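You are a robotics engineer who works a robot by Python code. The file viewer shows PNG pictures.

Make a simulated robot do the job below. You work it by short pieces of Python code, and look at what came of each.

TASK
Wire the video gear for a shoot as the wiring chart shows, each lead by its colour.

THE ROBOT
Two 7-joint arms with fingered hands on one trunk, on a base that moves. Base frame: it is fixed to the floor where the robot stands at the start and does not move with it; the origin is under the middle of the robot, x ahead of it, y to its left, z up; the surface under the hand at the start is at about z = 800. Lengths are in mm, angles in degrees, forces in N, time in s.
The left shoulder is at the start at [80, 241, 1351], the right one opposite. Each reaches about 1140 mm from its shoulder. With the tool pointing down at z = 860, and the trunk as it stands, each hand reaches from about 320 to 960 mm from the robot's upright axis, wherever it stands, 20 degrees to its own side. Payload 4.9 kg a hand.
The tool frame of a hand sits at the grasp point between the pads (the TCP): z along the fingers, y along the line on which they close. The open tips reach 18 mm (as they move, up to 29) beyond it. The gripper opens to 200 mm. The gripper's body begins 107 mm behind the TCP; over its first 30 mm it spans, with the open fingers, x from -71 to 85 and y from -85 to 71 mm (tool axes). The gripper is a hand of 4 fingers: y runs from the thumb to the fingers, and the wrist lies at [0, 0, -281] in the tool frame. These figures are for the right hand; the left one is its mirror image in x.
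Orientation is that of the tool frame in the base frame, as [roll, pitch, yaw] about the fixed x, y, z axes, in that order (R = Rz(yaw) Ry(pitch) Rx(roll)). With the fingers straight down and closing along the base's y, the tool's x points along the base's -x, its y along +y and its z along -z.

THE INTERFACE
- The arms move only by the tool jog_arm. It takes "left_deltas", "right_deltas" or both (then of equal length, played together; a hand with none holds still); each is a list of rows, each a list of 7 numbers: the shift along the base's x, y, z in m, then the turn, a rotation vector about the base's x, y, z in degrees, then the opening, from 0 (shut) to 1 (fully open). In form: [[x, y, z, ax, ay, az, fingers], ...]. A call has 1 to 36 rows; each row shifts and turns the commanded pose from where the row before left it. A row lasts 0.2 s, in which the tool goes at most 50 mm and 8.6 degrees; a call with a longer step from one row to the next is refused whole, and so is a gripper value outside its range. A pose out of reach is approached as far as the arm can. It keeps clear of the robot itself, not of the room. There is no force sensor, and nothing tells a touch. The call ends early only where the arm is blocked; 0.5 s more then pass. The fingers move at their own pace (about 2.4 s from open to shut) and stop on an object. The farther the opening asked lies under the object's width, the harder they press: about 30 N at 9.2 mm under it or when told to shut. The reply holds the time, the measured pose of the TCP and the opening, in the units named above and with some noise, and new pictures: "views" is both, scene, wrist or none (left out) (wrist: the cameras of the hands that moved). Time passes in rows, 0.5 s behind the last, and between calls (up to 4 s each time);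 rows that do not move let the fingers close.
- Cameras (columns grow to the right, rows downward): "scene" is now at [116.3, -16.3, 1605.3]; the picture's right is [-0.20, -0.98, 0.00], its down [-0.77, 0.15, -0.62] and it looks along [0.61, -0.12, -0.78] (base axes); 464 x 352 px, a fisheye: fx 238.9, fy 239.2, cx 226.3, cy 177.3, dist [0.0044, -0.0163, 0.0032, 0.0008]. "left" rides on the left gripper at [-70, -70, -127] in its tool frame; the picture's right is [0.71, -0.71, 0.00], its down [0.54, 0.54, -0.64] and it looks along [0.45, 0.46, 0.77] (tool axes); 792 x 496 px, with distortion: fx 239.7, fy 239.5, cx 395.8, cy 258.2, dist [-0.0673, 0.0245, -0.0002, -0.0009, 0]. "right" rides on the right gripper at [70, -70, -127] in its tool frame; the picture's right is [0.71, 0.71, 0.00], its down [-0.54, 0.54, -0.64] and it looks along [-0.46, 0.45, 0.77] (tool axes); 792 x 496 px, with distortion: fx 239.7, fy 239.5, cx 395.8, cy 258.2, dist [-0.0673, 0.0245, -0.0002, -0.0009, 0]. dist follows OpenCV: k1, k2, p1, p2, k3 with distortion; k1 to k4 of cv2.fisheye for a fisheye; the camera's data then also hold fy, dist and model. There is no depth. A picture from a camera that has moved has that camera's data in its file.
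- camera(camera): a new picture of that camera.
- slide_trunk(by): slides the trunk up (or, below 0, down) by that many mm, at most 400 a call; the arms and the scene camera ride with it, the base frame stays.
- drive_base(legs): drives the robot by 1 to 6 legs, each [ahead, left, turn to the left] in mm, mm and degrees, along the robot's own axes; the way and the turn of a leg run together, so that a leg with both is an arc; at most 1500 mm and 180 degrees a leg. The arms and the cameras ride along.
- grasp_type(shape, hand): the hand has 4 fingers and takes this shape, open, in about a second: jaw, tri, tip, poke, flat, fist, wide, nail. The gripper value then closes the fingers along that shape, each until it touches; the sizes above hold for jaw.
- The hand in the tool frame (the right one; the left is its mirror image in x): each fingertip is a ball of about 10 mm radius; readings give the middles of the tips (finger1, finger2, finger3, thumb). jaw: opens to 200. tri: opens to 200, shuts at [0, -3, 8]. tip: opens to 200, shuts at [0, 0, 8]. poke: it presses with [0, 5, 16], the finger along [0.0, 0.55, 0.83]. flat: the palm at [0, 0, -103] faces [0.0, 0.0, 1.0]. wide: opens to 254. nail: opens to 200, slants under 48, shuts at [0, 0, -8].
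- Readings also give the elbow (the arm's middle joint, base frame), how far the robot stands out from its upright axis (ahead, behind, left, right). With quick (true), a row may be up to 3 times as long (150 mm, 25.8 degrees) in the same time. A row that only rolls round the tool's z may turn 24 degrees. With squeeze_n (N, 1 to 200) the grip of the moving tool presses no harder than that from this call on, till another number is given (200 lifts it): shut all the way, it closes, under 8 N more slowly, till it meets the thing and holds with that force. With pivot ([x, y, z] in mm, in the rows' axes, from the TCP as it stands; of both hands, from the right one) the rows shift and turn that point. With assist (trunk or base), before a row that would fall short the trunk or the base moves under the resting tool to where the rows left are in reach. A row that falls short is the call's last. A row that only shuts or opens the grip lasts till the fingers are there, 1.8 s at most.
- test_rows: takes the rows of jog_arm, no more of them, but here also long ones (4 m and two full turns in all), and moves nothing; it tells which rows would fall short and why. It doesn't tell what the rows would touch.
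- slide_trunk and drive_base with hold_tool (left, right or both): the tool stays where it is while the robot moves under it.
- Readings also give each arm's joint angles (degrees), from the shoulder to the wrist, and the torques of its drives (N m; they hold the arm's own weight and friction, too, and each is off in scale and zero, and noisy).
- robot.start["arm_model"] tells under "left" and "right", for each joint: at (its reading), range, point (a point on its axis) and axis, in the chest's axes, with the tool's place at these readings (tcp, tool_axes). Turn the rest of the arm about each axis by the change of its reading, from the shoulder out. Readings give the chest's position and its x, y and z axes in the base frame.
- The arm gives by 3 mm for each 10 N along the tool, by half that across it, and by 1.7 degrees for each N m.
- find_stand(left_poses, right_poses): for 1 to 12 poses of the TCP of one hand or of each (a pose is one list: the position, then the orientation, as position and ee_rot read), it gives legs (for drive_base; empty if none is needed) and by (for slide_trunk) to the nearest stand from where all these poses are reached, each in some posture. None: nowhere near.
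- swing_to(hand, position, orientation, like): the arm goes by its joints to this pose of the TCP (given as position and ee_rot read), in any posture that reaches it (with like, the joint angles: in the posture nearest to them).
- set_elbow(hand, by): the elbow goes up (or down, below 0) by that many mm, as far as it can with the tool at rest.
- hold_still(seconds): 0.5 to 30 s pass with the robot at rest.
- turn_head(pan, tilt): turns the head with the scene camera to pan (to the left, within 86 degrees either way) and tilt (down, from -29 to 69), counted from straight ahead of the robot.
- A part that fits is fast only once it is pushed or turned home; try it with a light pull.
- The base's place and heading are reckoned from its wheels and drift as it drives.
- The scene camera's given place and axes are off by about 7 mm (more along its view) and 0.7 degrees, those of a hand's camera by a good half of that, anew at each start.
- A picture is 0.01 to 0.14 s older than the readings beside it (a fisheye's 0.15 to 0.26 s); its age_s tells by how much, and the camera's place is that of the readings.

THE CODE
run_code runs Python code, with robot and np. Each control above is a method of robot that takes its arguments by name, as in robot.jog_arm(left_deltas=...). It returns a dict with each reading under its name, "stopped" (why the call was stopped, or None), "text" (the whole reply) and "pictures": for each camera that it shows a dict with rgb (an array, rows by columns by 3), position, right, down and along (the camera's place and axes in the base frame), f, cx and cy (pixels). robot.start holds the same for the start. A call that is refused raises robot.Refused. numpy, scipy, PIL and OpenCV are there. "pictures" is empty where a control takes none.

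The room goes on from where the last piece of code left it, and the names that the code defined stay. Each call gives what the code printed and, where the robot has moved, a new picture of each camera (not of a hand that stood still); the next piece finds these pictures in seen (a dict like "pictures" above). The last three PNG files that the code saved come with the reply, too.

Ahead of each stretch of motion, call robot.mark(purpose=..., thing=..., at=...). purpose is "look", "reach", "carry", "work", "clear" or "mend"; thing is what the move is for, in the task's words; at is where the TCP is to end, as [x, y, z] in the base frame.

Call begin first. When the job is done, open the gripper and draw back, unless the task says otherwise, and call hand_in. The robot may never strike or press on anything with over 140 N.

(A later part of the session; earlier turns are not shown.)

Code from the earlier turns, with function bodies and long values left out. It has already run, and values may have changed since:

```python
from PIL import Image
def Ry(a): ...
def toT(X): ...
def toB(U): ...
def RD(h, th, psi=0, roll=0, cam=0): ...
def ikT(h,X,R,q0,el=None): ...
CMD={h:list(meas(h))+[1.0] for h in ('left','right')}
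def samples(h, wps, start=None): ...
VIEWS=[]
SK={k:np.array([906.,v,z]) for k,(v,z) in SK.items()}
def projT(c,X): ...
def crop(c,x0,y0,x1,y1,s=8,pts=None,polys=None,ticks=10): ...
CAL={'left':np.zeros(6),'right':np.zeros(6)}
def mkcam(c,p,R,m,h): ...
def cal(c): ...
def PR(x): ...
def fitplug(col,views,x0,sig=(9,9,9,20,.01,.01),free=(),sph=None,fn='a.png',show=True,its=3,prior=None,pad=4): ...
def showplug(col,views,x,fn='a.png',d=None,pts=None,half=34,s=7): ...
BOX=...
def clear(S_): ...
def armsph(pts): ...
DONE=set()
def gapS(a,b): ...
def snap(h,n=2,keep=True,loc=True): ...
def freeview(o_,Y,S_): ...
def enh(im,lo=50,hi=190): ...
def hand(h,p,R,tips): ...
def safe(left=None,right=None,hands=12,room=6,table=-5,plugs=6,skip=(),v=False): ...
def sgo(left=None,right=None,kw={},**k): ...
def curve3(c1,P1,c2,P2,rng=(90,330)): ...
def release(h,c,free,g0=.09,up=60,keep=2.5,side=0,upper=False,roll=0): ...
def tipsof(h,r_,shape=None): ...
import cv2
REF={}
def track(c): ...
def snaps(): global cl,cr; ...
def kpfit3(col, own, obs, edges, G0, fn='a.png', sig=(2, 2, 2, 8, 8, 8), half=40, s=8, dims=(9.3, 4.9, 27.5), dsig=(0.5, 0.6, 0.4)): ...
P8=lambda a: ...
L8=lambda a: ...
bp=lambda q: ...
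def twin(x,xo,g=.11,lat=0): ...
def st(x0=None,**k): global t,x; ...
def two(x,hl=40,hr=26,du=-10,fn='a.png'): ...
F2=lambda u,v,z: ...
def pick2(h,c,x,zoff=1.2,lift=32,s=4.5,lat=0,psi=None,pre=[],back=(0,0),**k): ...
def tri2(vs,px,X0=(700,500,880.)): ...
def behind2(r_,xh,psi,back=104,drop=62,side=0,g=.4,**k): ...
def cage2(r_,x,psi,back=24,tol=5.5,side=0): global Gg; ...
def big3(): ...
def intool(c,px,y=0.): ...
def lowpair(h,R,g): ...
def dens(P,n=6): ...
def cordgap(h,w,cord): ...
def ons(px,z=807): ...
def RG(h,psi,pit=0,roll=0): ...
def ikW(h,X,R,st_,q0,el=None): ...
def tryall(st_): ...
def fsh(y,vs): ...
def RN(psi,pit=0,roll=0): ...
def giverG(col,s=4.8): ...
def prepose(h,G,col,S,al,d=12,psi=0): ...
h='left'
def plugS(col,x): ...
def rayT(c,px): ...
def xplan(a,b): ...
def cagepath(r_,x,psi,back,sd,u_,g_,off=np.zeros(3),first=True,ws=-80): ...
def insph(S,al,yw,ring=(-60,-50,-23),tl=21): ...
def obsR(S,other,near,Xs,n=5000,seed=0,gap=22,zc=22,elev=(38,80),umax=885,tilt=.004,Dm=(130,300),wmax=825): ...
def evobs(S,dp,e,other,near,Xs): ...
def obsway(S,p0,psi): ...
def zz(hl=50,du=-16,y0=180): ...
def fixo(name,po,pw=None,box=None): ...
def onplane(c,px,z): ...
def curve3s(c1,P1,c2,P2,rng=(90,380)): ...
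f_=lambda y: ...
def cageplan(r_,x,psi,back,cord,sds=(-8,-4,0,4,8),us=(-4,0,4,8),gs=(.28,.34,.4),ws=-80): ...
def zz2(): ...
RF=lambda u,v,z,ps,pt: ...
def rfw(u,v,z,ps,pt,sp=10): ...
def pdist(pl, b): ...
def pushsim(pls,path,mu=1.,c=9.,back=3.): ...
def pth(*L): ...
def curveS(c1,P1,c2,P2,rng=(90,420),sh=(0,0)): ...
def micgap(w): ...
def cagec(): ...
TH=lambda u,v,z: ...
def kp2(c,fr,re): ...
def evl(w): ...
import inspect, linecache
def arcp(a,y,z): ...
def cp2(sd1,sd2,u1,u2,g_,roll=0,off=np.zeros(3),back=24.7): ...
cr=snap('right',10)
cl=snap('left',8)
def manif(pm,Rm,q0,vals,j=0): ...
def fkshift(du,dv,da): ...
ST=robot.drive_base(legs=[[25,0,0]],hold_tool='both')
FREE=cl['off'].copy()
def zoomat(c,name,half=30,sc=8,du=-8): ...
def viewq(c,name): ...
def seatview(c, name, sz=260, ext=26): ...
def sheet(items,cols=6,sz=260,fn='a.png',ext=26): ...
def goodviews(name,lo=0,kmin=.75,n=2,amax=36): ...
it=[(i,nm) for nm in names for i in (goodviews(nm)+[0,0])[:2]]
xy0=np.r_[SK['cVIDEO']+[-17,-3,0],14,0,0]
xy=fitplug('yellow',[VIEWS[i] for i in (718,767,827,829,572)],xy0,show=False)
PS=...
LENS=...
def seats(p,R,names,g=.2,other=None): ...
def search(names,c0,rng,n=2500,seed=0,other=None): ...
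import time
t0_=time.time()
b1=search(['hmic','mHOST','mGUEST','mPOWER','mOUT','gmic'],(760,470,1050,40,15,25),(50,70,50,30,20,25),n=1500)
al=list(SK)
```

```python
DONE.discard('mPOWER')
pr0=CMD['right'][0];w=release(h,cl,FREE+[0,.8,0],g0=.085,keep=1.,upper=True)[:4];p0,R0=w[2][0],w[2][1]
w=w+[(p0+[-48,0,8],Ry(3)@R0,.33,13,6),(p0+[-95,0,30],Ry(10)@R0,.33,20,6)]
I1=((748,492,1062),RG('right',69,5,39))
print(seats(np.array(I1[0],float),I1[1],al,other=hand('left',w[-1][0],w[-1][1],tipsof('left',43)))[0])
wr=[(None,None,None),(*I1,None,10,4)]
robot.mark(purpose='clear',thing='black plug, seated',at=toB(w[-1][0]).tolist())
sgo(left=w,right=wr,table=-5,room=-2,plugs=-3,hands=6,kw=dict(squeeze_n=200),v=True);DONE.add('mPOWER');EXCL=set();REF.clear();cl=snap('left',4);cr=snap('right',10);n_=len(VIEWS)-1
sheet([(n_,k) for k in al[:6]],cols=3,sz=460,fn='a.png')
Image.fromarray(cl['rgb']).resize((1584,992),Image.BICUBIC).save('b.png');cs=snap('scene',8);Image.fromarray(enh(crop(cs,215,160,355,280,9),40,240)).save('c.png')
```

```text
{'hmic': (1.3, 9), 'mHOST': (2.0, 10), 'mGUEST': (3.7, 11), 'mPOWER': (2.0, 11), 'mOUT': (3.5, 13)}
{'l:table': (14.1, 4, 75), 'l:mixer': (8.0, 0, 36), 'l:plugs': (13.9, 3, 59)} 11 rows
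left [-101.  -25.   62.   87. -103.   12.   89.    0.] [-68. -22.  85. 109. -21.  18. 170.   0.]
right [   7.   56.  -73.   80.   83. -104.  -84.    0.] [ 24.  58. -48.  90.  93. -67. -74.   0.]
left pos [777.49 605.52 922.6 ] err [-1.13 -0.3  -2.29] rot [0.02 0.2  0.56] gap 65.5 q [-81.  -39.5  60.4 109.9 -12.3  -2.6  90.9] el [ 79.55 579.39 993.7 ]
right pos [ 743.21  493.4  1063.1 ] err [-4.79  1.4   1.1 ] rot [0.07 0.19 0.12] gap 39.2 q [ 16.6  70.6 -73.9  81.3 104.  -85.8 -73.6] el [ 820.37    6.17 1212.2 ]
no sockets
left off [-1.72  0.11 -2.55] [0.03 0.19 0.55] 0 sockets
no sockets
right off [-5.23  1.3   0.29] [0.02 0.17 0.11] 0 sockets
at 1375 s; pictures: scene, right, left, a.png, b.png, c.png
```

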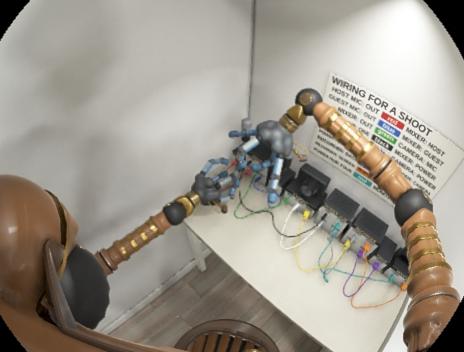

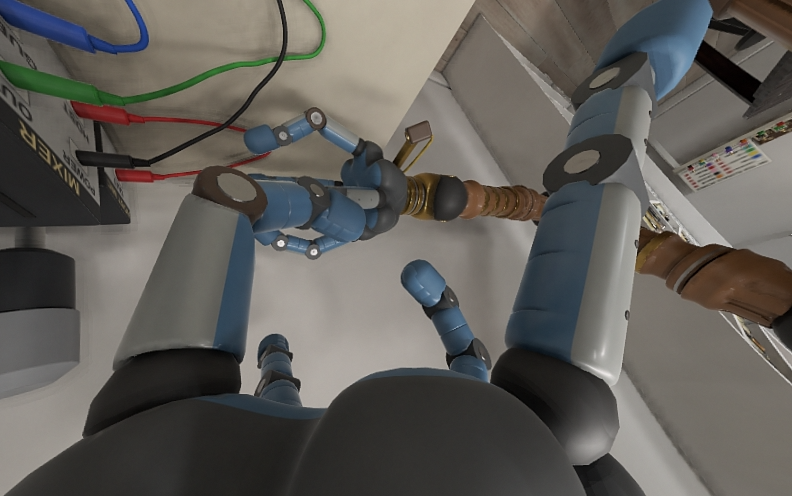

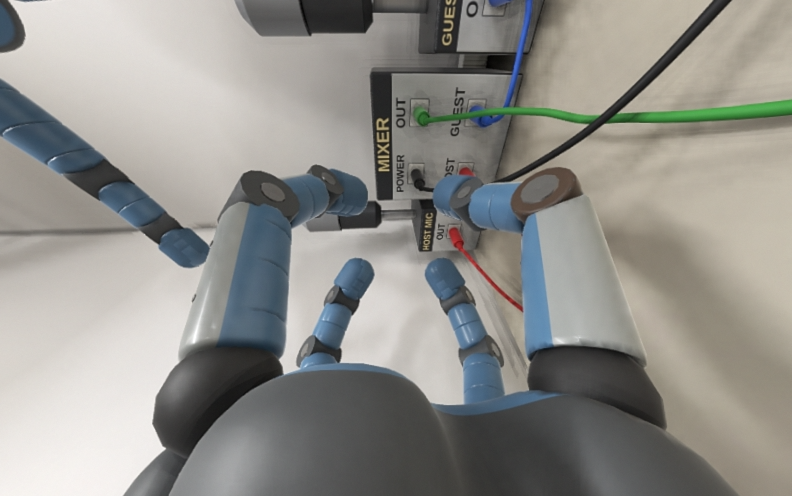

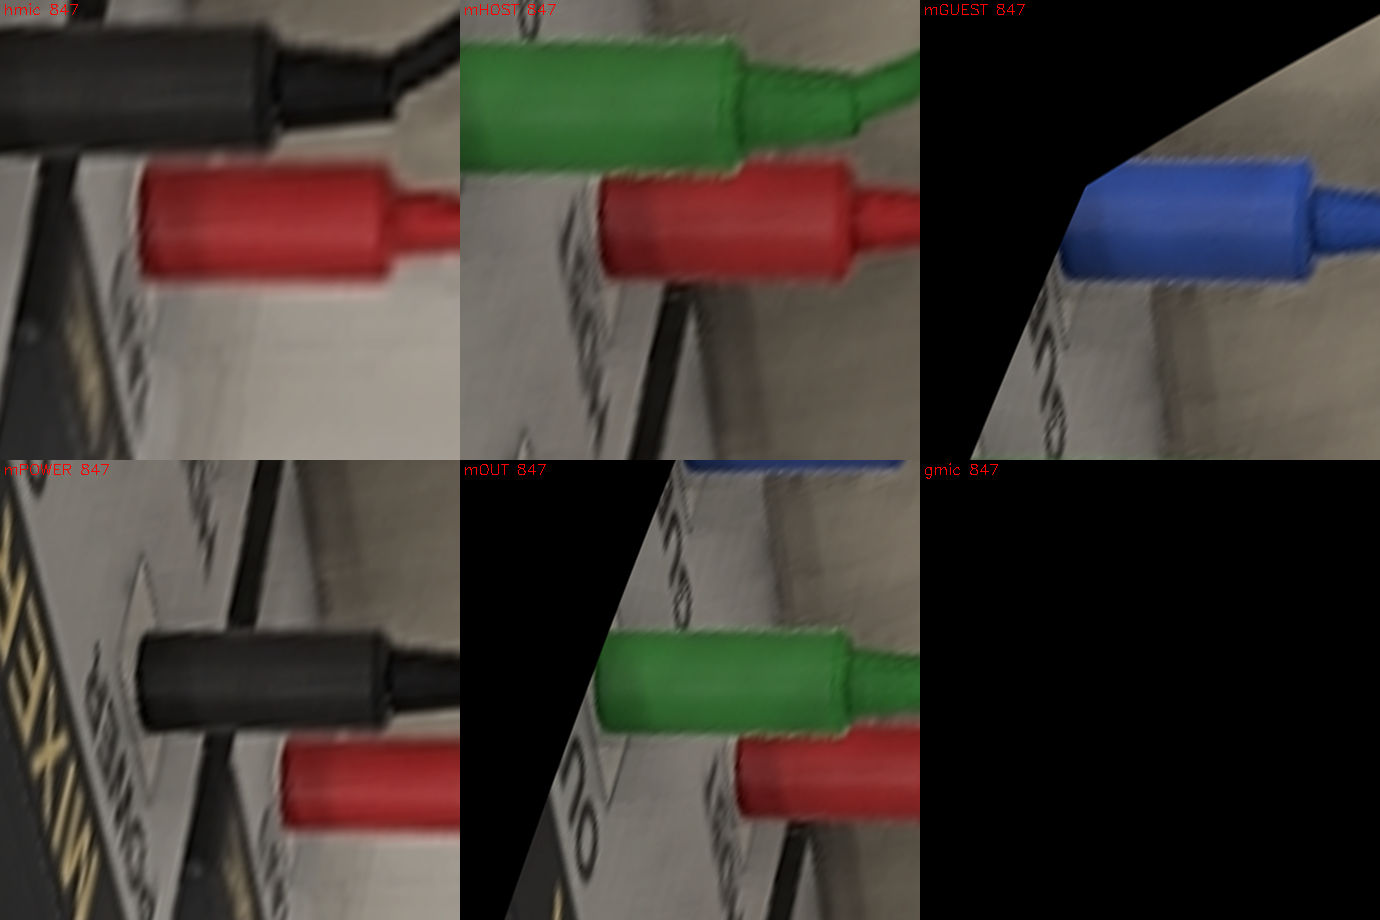

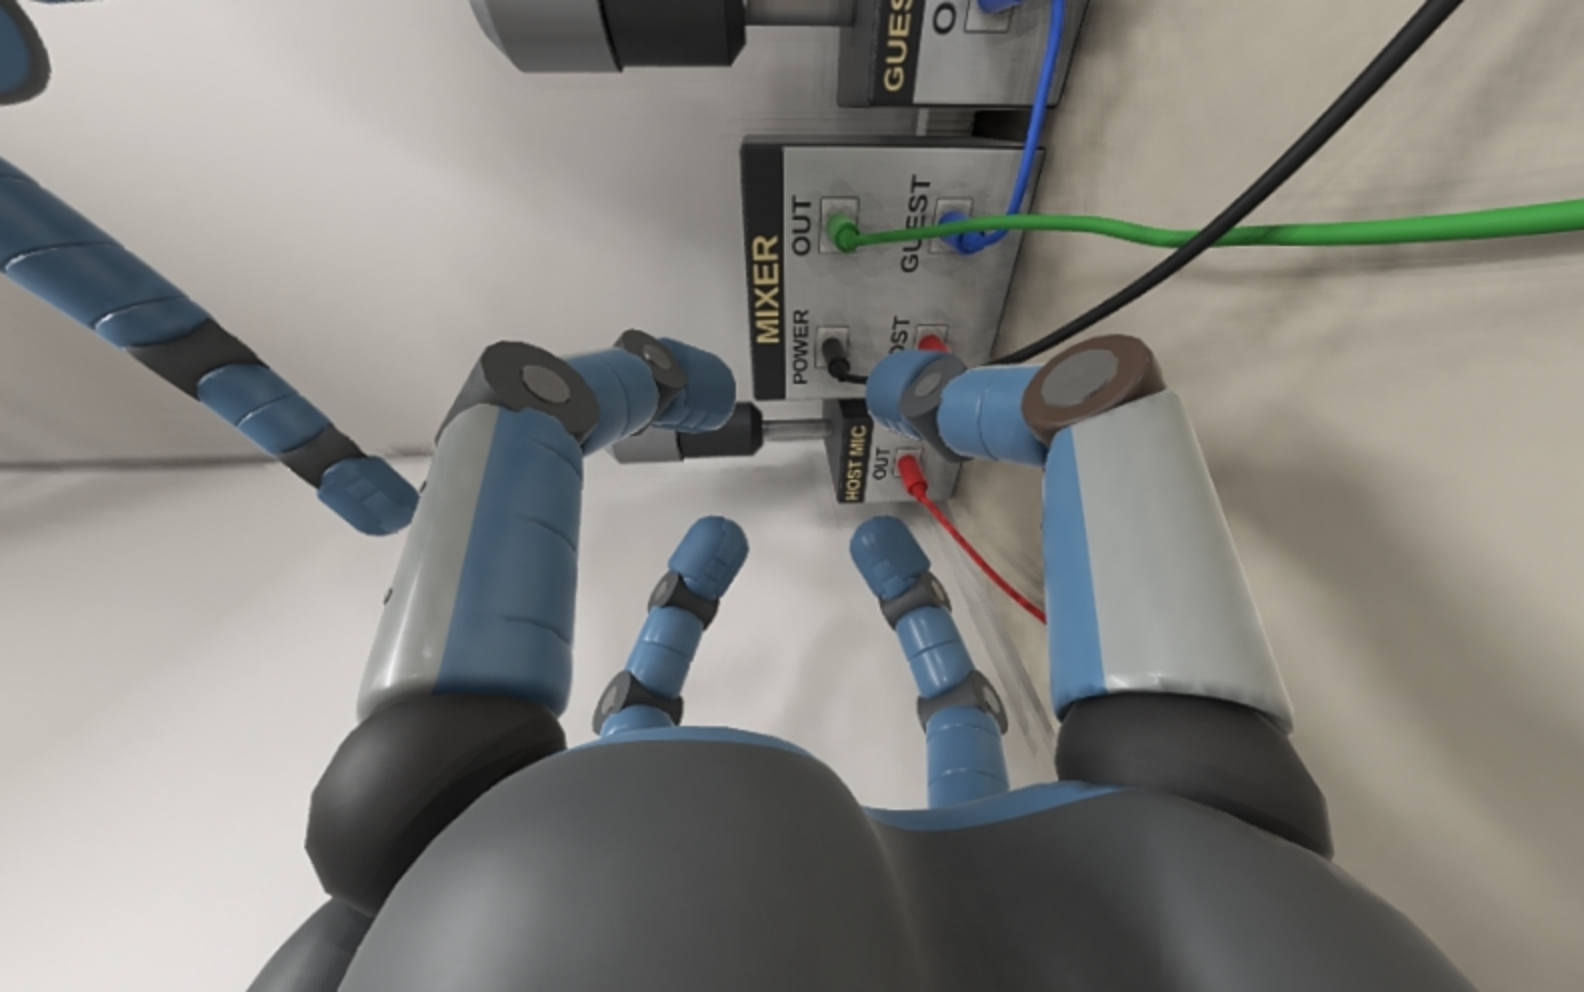

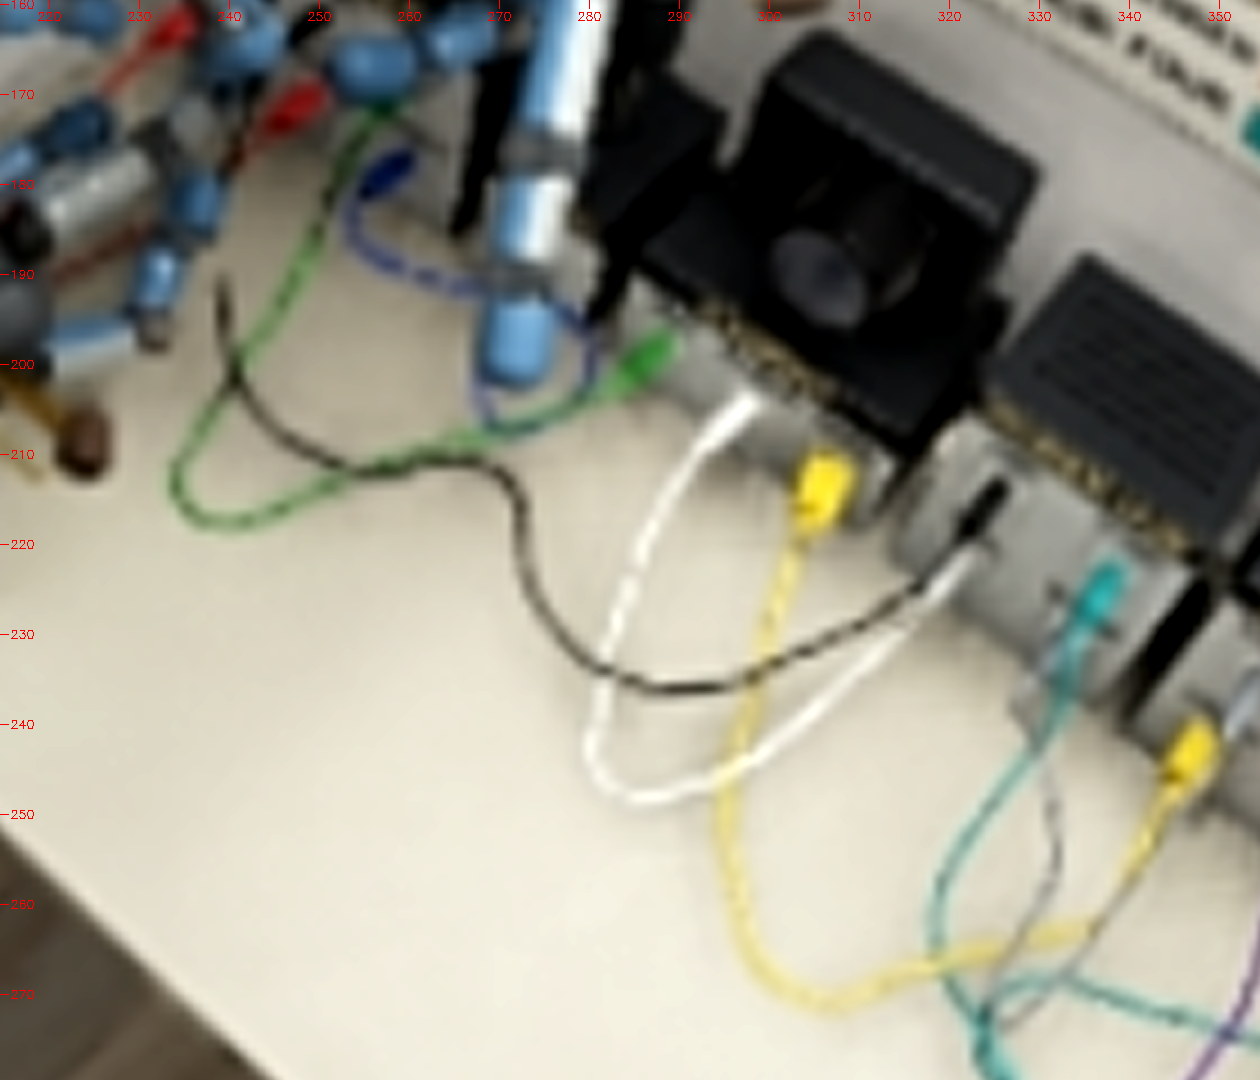

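```python
for v_ in (300,330,360):
  for z_ in (1050,1075): print(v_,z_,seats(np.array([752,v_,z_],float),RG('right',69,2,38),al)[0])
I2=((752,330,1062),RG('right',69,2,38))
wl=[(None,None,None)]*2+[((735,560,950),RD('left',72,2,0,90),.25,14,5)]
robot.mark(purpose='look',thing='seats of the plugs at the guest mic and the camera',at=toB(np.array(I2[0],float)).tolist())
sgo(right=[(*I2,None,26)],left=wl,v=True);cr=snap('right',10);cl=snap('left',3);n_=len(VIEWS)-2
sheet([(n_,k) for k in ('mGUEST','mOUT','gmic','cMIC','mHOST','mPOWER')],cols=3,sz=460,fn='a.png')
```

```text
300 1050 {'gmic': (1.3, 8), 'cMIC': (2.1, 10), 'cPOWER': (3.4, 11)}
300 1075 {'gmic': (1.3, 8), 'cMIC': (2.1, 9)}
330 1050 {'gmic': (1.5, 9), 'cMIC': (2.7, 10)}
330 1075 {'gmic': (1.5, 9)}
360 1050 {'mGUEST': (1.2, 8), 'gmic': (1.8, 10)}
360 1075 {'mGUEST': (1.2, 8), 'gmic': (1.8, 9)}
{} 7 rows
left [-83. -40.  58. 109. -12. -30.  61.   0.] [-76. -40.  61. 127.  18.  -2.  91.   0.]
right [ 19.  70. -81.  83. 104. -89. -74.   0.] [ 37.  71. -75.  99. 108. -87. -72.   0.]
left pos [734.81 562.14 948.1 ] err [-0.19  2.14 -1.9 ] rot [0.33 0.13 0.51] gap 49.6 q [-85.7 -52.7  56.5 127.5  -5.9 -28.7  95.2] el [  68.56  657.54 1061.2 ]
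right pos [ 749.27  331.19 1061.4 ] err [-2.73  1.19 -0.6 ] rot [ 0.27  0.43 -0.18] gap 39.2 q [ 36.5  67.  -76.8 100.9 105.1 -92.  -69.8] el [ 824.05 -139.99 1183.1 ]
no sockets
right off [-3.3   0.51 -1.05] [ 0.27  0.35 -0.15] 0 sockets
no sockets
left off [-0.61  1.6  -1.5 ] [0.33 0.13 0.57] 0 sockets
at 1377 s; pictures: scene, right, left, a.png
```

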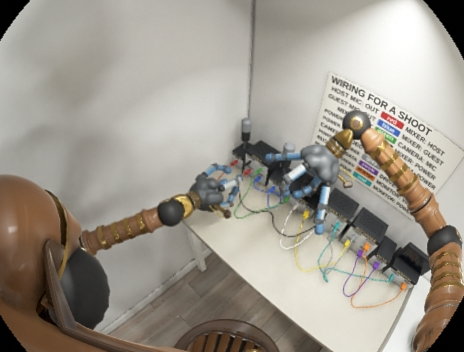

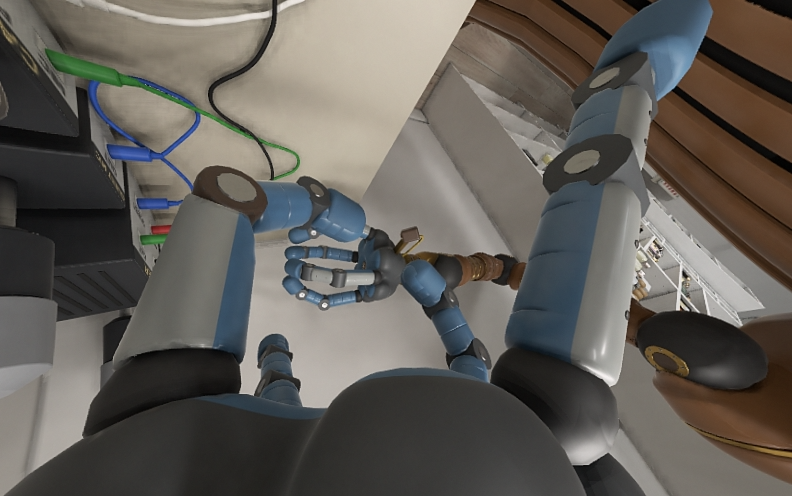

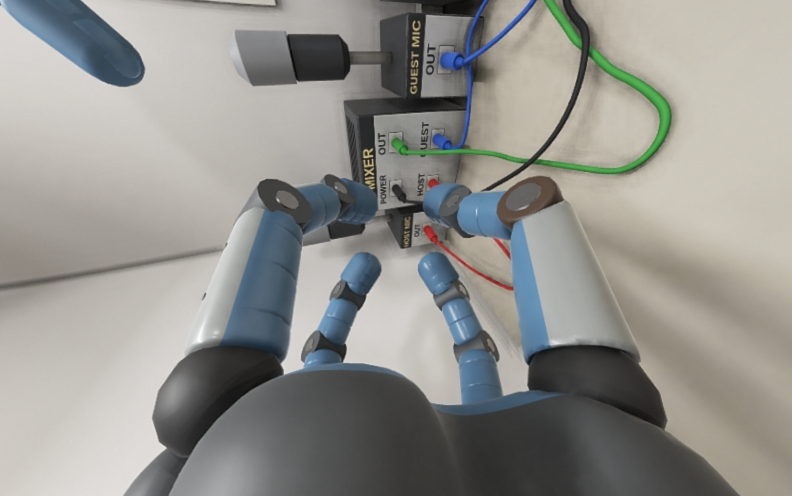

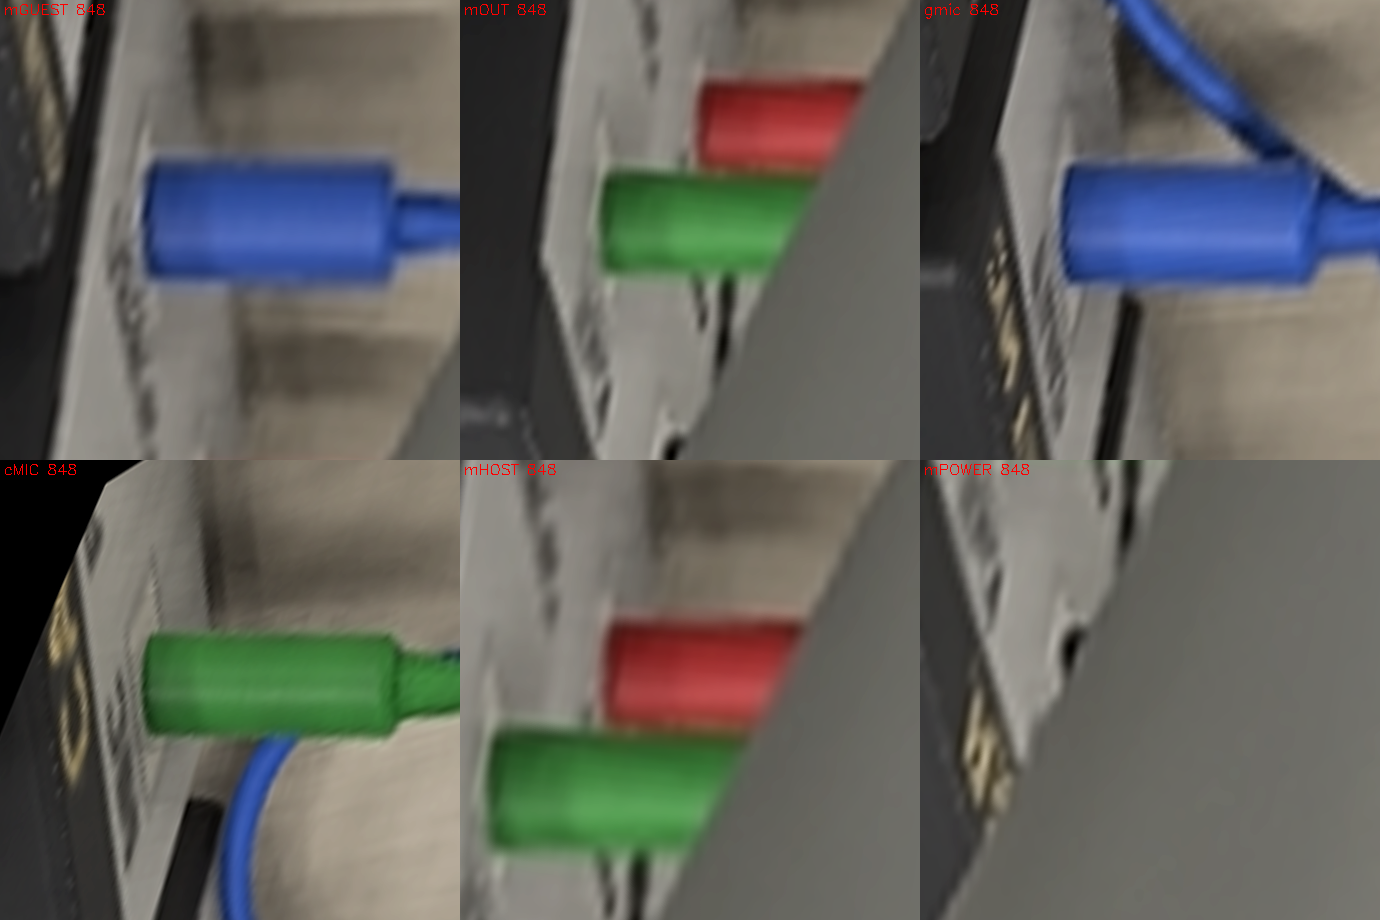

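```python
def pairL(B,a,th,psi=0):
    R=RD('left',th,psi,0,90);r_=a*2**.5;t=tipsof('left',r_,'jaw')@R.T;i=np.argsort(t[:,2])[:2]
    return np.array(B,float)-t[i].mean(0),R,(r_-10)/100
S=Sx=SK['cVIDEO'];col='yellow';rear=xy[:3]-13.85*PR(xy)[:,0];print(rear)
I3=((745,128,1088),RG('right',70,-3,36))
for th in (60,52,45):
    pp=pairL(S+[-36.6,0,0],14.2,th);LS=hand('left',pp[0],pp[1],tipsof('left',10+100*pp[2]));o,A_=seats(np.array(I3[0],float),I3[1],al,other=LS)
    print(th,o,gapS(A_,LS),{k:round(v_[0]) for k,v_ in clear(LS).items() if v_[0]<30},gapS(LS,np.concatenate([PS[k] for k in PS if k!='cVIDEO'])),ikT('left',pp[0],pp[1],[-30,-20,20,120,0,-40,60])[0].round())
pw_=pairL(rear+[-50,-6,62],17,52,6)
wl=[(None,None,None)]*3+[((735,450,985),RD('left',62,4,0,90),.2,22,5),((770,335,965),RD('left',54,6,0,90),.16,22,5),(*pw_,14,5)]
EXCL={'cVIDEO'};safe(right=[(*I3,None,28)],left=wl,v=True)
```

```text
[875.01 288.19 839.65]
60 {'ONE': (2.0, 11), 'FOUR': (3.5, 12), 'TWO': (1.9, 9), 'THREE': (3.3, 10)} (np.float64(107.6), 36, 78) {'table': 21, 'cam': 12, 'hub': 18, 'lens': 26} (np.float64(12.6), 40, 31) [-38.  -2.   7. 111.  -7. -49.  53.]
52 {'ONE': (2.0, 11), 'FOUR': (3.5, 12), 'TWO': (1.9, 9), 'THREE': (3.3, 10)} (np.float64(93.8), 36, 78) {'table': 24, 'cam': 9, 'hub': 13, 'lens': 20} (np.float64(12.7), 40, 31) [-33.   2.   2. 111.  -5. -61.  51.]
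45 {'ONE': (2.0, 11), 'FOUR': (3.5, 12), 'TWO': (1.9, 9), 'THREE': (3.3, 10)} (np.float64(73.6), 36, 73) {'table': 27, 'cam': 5, 'hub': 9, 'lens': 14} (np.float64(12.7), 40, 31) [-36.   6.   6. 110.  -4. -71.  50.]
{'l:wall': (4.6, 8, 97)} 22 rows
left [-107.  -53.   57.  122.  -15.  -79.   58.    0.] [-87.   2.  72. 139.  -2. -28.  99.   0.]
right [  39.   67.  -78.  102.  105. -105.  -71.    0.] [ 59.  67. -77. 116. 111. -94. -70.   0.]
Traceback (most recent call last):
  File "code761", line 11, in <module>
    EXCL={'cVIDEO'};safe(right=[(*I3,None,28)],left=wl,v=True)
                    ~~~~^^^^^^^^^^^^^^^^^^^^^^^^^^^^^^^^^^^^^^
  File "code151", line 33, in safe
    if bad: raise RuntimeError(str(bad))
            ^^^^^^^^^^^^^^^^^^^^^^^^^^^^
RuntimeError: {('l', 'wall'): (4.6, 8, 97)}
at 1377 s; pictures: scene
```

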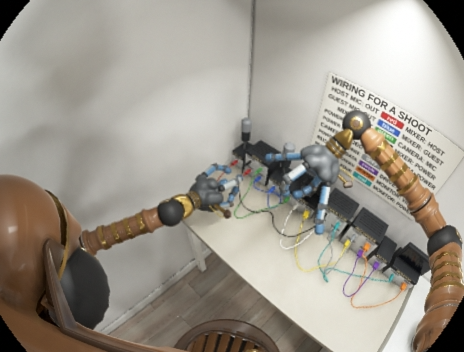

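```python
pp=pairL(S+[-40,-3,0],14.2,58,3);LS=hand('left',pp[0],pp[1],tipsof('left',10+100*pp[2]))
_fv=freeview
def seats2(p,R):
    c=mkcam(cr,p,R,CAL['right'],'right');o_=toT(c['position']);A_=hand('right',p,R,tipsof('right',30,'nail'));ob=np.concatenate([A_[:-3],LENS,LS]+[PS[j] for j in SK if j!='cVIDEO']);d_=S-o_
    return [round(float(freeview(o_,S+e_,ob)),1) for e_ in ([-2,-9,3],[-2,9,5],[-12,-9,3])],round(float(np.degrees(np.arcsin(d_[0]/np.linalg.norm(d_))))),projT(c,np.array([S]))[0].round(),(o_-S).round(),round(float(gapS(A_,LS)[0])),round(float(min(v_[0] for v_ in clear(A_).values())))
for p_,e_ in (((745,128,1088),(70,-3,36)),((755,150,1088),(70,-3,36)),((765,190,1100),(70,-3,36)),((765,130,1040),(70,-3,36)),((770,170,1090),(70,-3,36)),((770,230,1120),(70,-3,36)),((765,100,1050),(70,-3,36))):
    print(p_,seats2(np.array(p_,float),RG('right',*e_)),seats(np.array(p_,float),RG('right',*e_),al)[0])
```

```text
(745, 128, 1088) ([8.1, 6.5, 2.4], 9, array([123., 180.]), array([ -66., -277.,  318.]), 104, 49) {'cVIDEO': (1.3, 8), 'ONE': (2.0, 11), 'FOUR': (3.5, 12), 'TWO': (1.9, 9), 'THREE': (3.3, 10)}
(755, 150, 1088) ([10.0, 8.0, 2.1], 8, array([129., 165.]), array([ -56., -255.,  318.]), 109, 39) {'cVIDEO': (1.3, 7), 'ONE': (2.1, 9), 'FOUR': (3.8, 10), 'TWO': (2.0, 8)}
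(765, 190, 1100) ([9.7, 11.1, 1.1], 7, array([129., 127.]), array([ -46., -215.,  330.]), 120, 29) {'cPOWER': (1.2, 6), 'cVIDEO': (1.5, 6), 'ONE': (2.5, 8), 'TWO': (2.4, 7)}
(765, 130, 1040) ([1.6, 4.1, 2.1], 7, array([149., 209.]), array([ -46., -275.,  270.]), 64, 29) {'ONE': (1.8, 8), 'FOUR': (2.7, 9), 'TWO': (1.6, 7), 'THREE': (2.5, 8)}
(770, 170, 1090) ([10.9, 10.6, 2.3], 6, array([143., 150.]), array([ -41., -235.,  320.]), 115, 24) {'ONE': (2.0, 7), 'TWO': (1.9, 6)}
(770, 230, 1120) ([9.9, 13.5, 0.8], 6, array([120.,  75.]), array([ -41., -175.,  350.]), 124, 24) {'cVIDEO': (1.7, 6)}
(765, 100, 1050) ([-1.0, 2.4, -0.2], 6, array([156., 220.]), array([ -46., -305.,  280.]), 75, 29) {'FOUR': (2.1, 9), 'TWO': (1.4, 7), 'THREE': (1.9, 7)}
at 1377 s; pictures: none, as the robot has not moved
```

```python
I3=((748,150,1088),RG('right',70,-3,36));pw_=pairL(rear+[-48,-5,52],17,58,5)
wl=[(None,None,None)]*2+[((733,440,950),RD('left',72,3,0,90),.2,24,5),((765,330,945),RD('left',64,5,0,90),.16,22,5),(*pw_,14,5)]
robot.mark(purpose='mend',thing='yellow plug in CAMERA VIDEO, pulled askew',at=toB(pw_[0]).tolist())
sgo(right=[(*I3,None,28)],left=wl,v=True);cr=snap('right',10);cl=snap('left',6);n_=len(VIEWS)-2
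sheet([(n_,k) for k in ('cPOWER','cVIDEO','ONE','FOUR','TWO','THREE')],cols=3,sz=460,fn='a.png')
Image.fromarray(cl['rgb']).resize((1584,992),Image.BICUBIC).save('b.png');Image.fromarray(enh(crop(cal(cr),0,0,400,300,4),0,220)).save('c.png')
```

```text
{'l:wall': (4.2, 8, 97)} 21 rows
left [-107.  -53.   49.  121.  -26.  -65.   71.    0.] [-87.  -9.  65. 134.  -4. -28. 116.   0.]
right [  39.   67.  -77.  102.  105. -104.  -70.    0.] [ 56.  67. -76. 114. 110. -95. -70.   0.]
Traceback (most recent call last):
  File "code763", line 4, in <module>
    sgo(right=[(*I3,None,28)],left=wl,v=True);cr=snap('right',10);cl=snap('left',6);n_=len(VIEWS)-2
    ~~~^^^^^^^^^^^^^^^^^^^^^^^^^^^^^^^^^^^^^^
  File "code151", line 35, in sgo
    safe(left,right,**k);return go(left=left,right=right,**kw)
    ~~~~^^^^^^^^^^^^^^^^
  File "code151", line 33, in safe
    if bad: raise RuntimeError(str(bad))
            ^^^^^^^^^^^^^^^^^^^^^^^^^^^^
RuntimeError: {('l', 'wall'): (4.2, 8, 97)}
at 1377 s; pictures: scene
```

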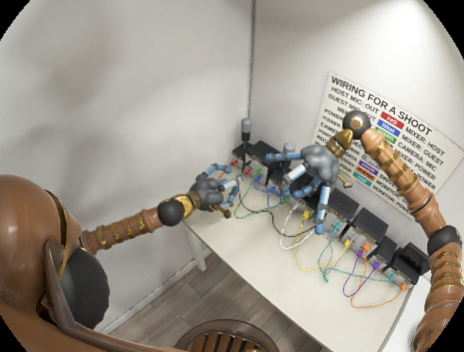

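```python
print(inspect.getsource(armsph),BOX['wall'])
for el_ in (None,1061,990):
    q_=np.array(ST['left_joint angles']);o=[]
    for p_,R_,g_ in samples('left',wl):
        q_,e_,pts=ikT('left',p_,R_,q_,el_);A_=armsph(pts);o.append((int(747-(A_[:,1]+A_[:,3]).max()),int(pts[3][2]),int(q_[0])))
    print(el_,o[::2],q_.round())
```

```text
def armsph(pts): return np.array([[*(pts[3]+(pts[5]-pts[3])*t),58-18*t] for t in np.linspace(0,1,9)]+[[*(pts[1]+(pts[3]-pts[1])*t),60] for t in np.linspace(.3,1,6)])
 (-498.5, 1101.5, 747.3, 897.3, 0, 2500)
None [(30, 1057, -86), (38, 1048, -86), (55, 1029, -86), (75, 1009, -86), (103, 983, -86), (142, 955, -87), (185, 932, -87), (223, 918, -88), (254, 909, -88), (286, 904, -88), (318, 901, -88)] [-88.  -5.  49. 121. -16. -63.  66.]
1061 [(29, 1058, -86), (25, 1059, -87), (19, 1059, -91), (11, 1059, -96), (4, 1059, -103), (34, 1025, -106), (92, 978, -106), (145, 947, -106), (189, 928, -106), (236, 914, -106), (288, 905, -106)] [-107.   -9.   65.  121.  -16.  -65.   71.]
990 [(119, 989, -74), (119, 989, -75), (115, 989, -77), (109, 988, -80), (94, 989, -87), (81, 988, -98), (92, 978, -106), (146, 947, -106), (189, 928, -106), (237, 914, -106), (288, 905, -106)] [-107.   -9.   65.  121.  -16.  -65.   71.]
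at 1377 s; pictures: none, as the robot has not moved
```

```python
robot.mark(purpose='mend',thing='yellow plug in CAMERA VIDEO, pulled askew',at=toB(pw_[0]).tolist())
sgo(right=[(*I3,None,28)],left=wl,skip=('wall',));print('short' in ST['text']);cr=snap('right',10);cl=snap('left',6);n_=len(VIEWS)-2
sheet([(n_,k) for k in ('cPOWER','cVIDEO','ONE','FOUR','TWO','THREE')],cols=3,sz=460,fn='a.png')
Image.fromarray(cl['rgb']).resize((1584,992),Image.BICUBIC).save('b.png');Image.fromarray(enh(crop(cal(cr),0,0,400,300,4),0,220)).save('c.png')
```

```text
{} 21 rows
left pos [827.82 285.43 907.6 ] err [-1.41  2.05 -2.71] rot [0.44 0.51 0.04] gap 27.8 q [-87.9  -6.1  48.1 122.2 -16.1 -63.9  66.6] el [219.76 373.93 901.6 ]
right pos [ 746.    150.69 1088.7 ] err [-2.    0.69  0.7 ] rot [0.26 0.44 0.07] gap 39.2 q [ 56.6  71.3 -80.6 114.8 113.1 -99.3 -70.9] el [ 790.98 -282.96 1211.1 ]
False
no sockets
right off [-2.58  0.49  0.38] [0.32 0.48 0.09] 0 sockets
no sockets
left off [-0.66  1.95 -2.5 ] [0.42 0.47 0.12] 0 sockets
at 1382 s; pictures: scene, right, left, a.png, b.png, c.png
```

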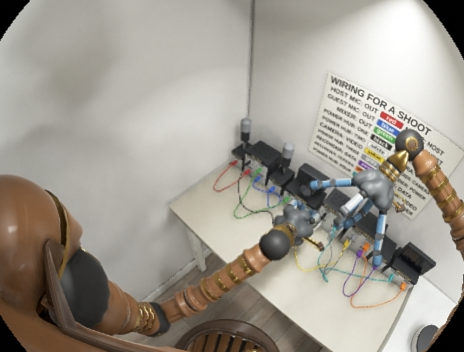

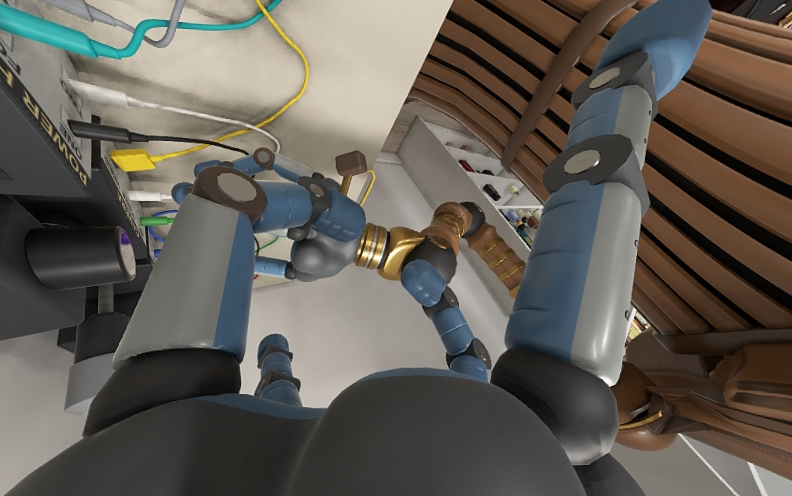

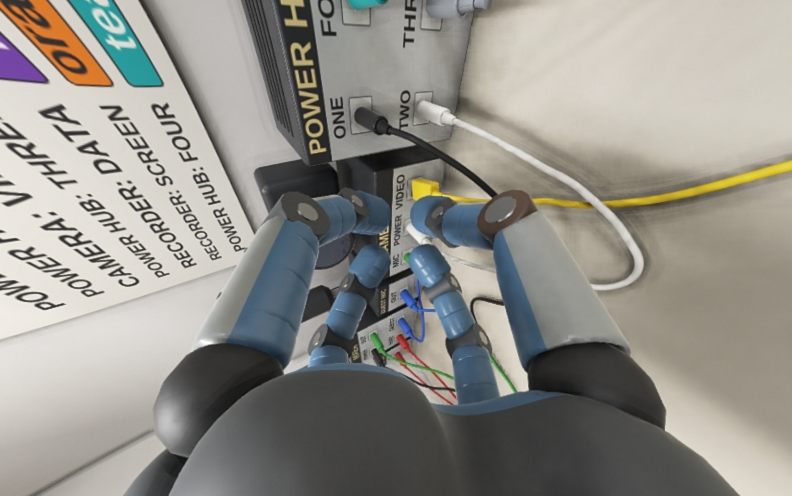

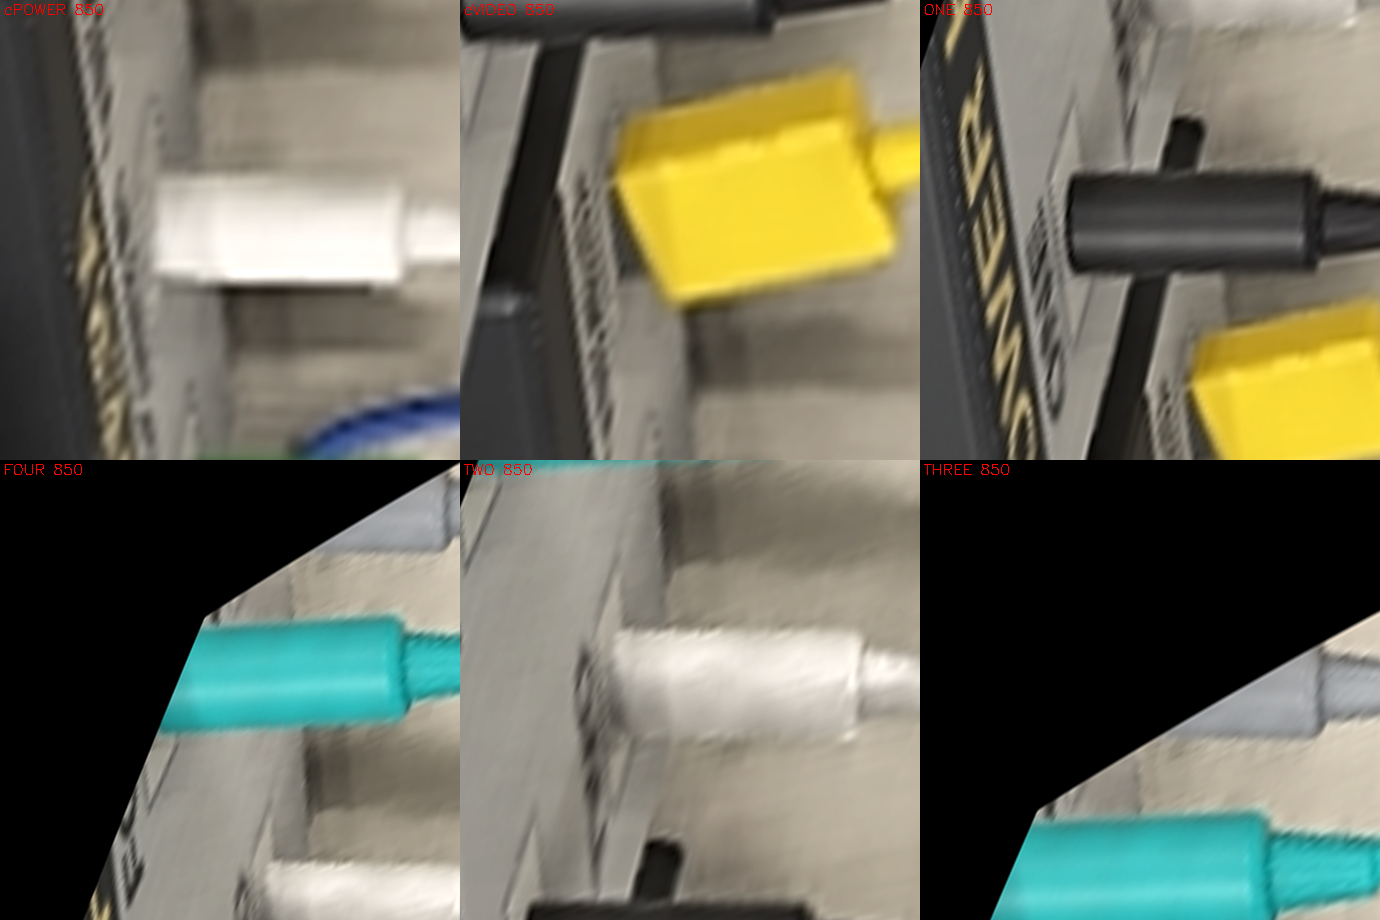

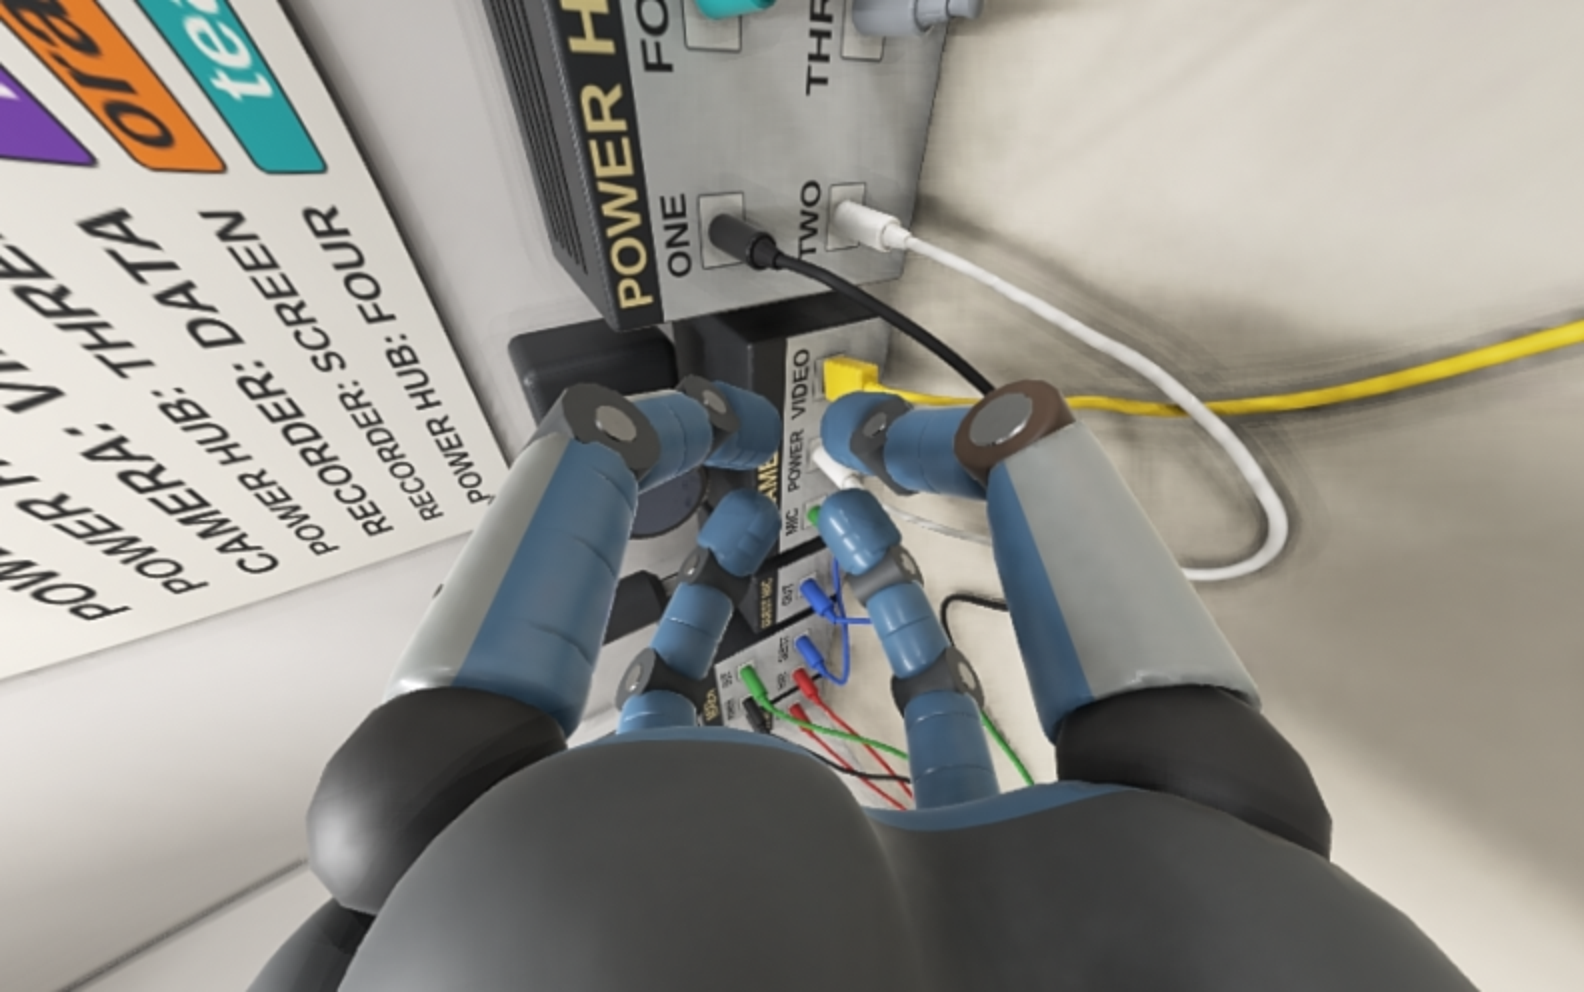

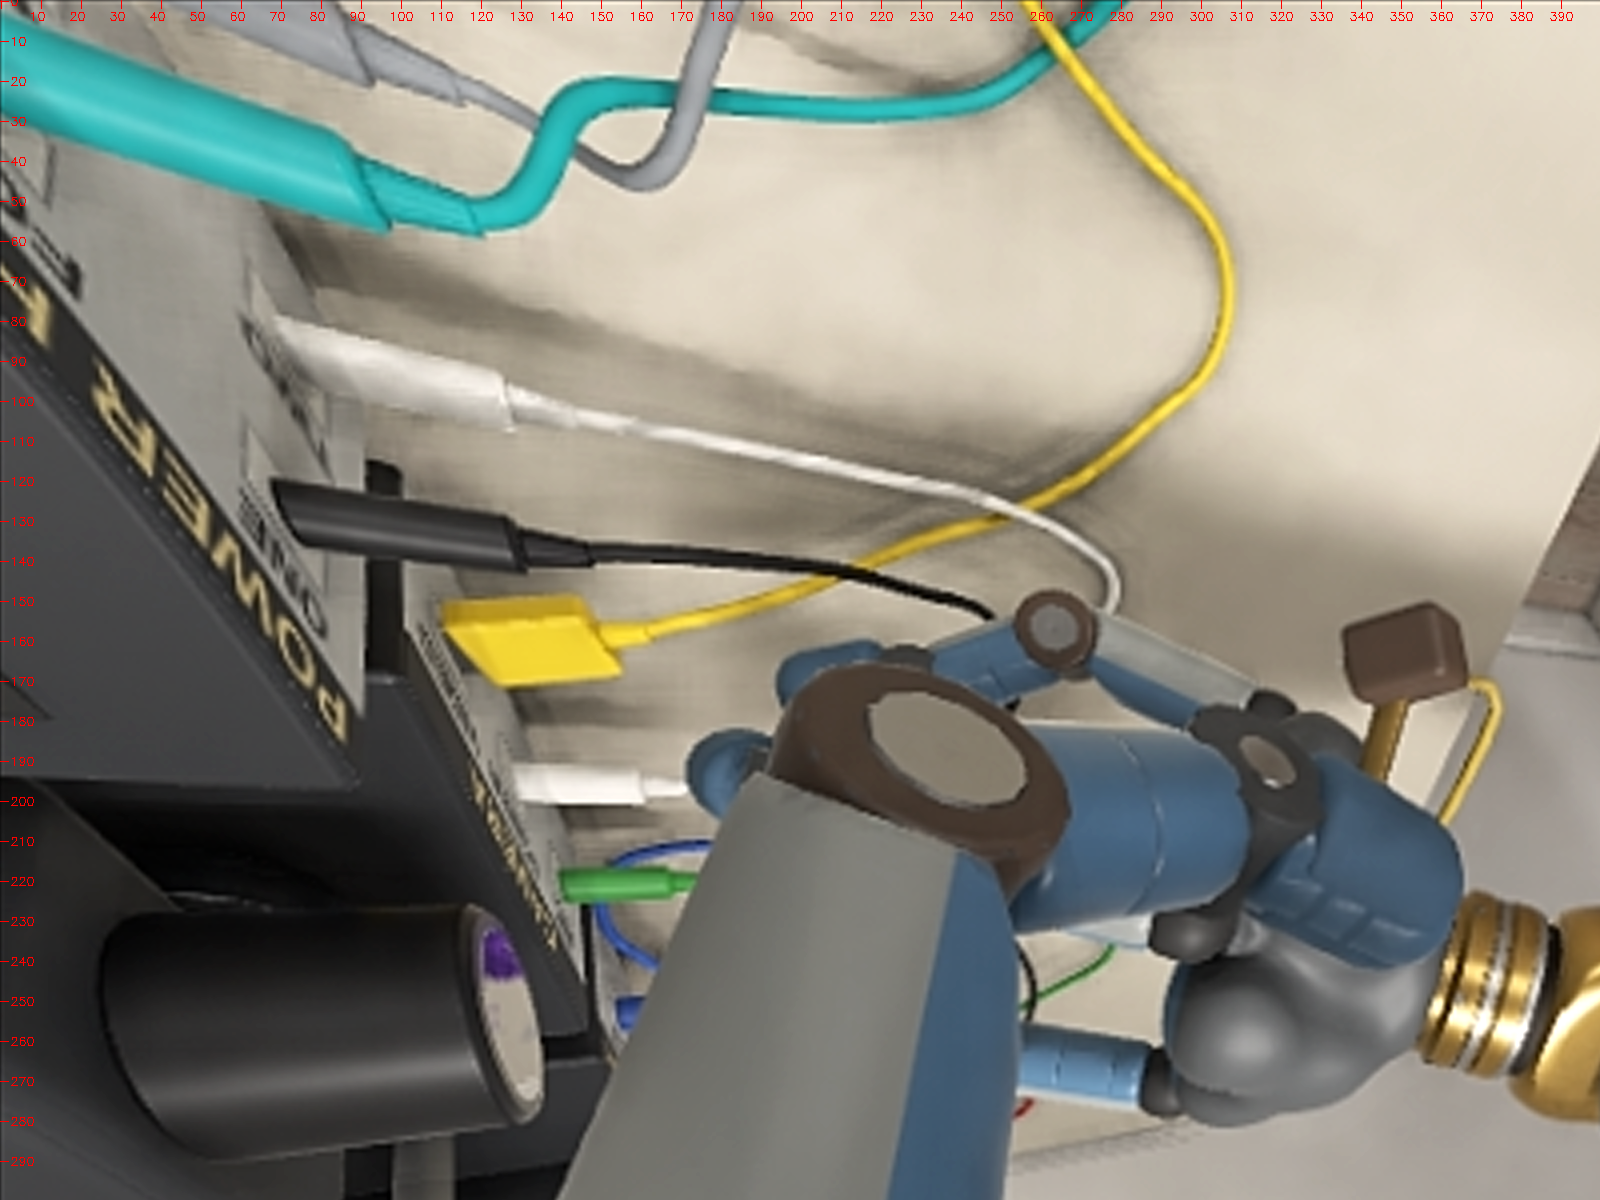

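```python
for nm in ('cPOWER','FOUR','TWO','THREE'):
    vs=goodviews(nm,lo=500,kmin=.6,n=6,amax=60);print(nm,vs)
    if nm=='cPOWER': it=[(i,nm) for i in (vs+[0]*6)[:6]]
    else: it+=[(i,nm) for i in (vs+[0]*6)[:6]]
ims=[]
for i,nm in it:
    im=np.ascontiguousarray(enh(seatview(VIEWS[i],nm,260,22),0,225));cc=cal(VIEWS[i]);d_=SK[nm]-toT(cc['position']);d_/=np.linalg.norm(d_);k=np.sqrt(1-d_[0]**2)*260/44
    x0_=.65*22*260/44;hw=5.5*260/44
    for a_,b_ in (((x0_,130-hw),(x0_+27.7*k,130-hw)),((x0_,130+hw),(x0_+27.7*k,130+hw)),((x0_+27.7*k,130-hw-8),(x0_+27.7*k,130-hw)),((x0_+27.7*k,130+hw+8),(x0_+27.7*k,130+hw))): cv2.line(im,tuple(int(round(t_)) for t_ in a_),tuple(int(round(t_)) for t_ in b_),(255,0,255),1)
    cv2.putText(im,'%s %d'%(nm,i),(3,14),0,.5,(255,0,0),1);ims.append(im)
Image.fromarray(np.vstack([np.hstack(ims[a:a+6]) for a in range(0,24,6)])).save('a.png')
Y=curve3(cr,[(150,138),(175,139),(200,141),(225,146),(246,152)],cl,[(389,129),(415,139),(440,153),(465,170),(485,186),(497,197)],rng=(200,420));print(Y.round())
xy=fitplug('yellow',[cr,VIEWS[827]],xy,show=False);print(xy);showplug('yellow',[cr,cl],xy,'b.png',half=35,s=9);
```

```text
cPOWER [850, 829, 827, 796, 791, 784]
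FOUR [796, 762, 717, 716, 715, 714]
TWO [851, 850, 762, 740, 736, 715]
THREE [812, 797, 796, 762, 717, 716]
[[865. 226. 889.   0.]
 [848. 228. 883.   0.]
 [827. 258. 837.   0.]
 [806. 240. 868.   1.]
 [794. 211. 916.   0.]]
[888.69 291.11 838.6   14.63   0.    -0.  ]
at 1382 s; pictures: a.png, b.png
```

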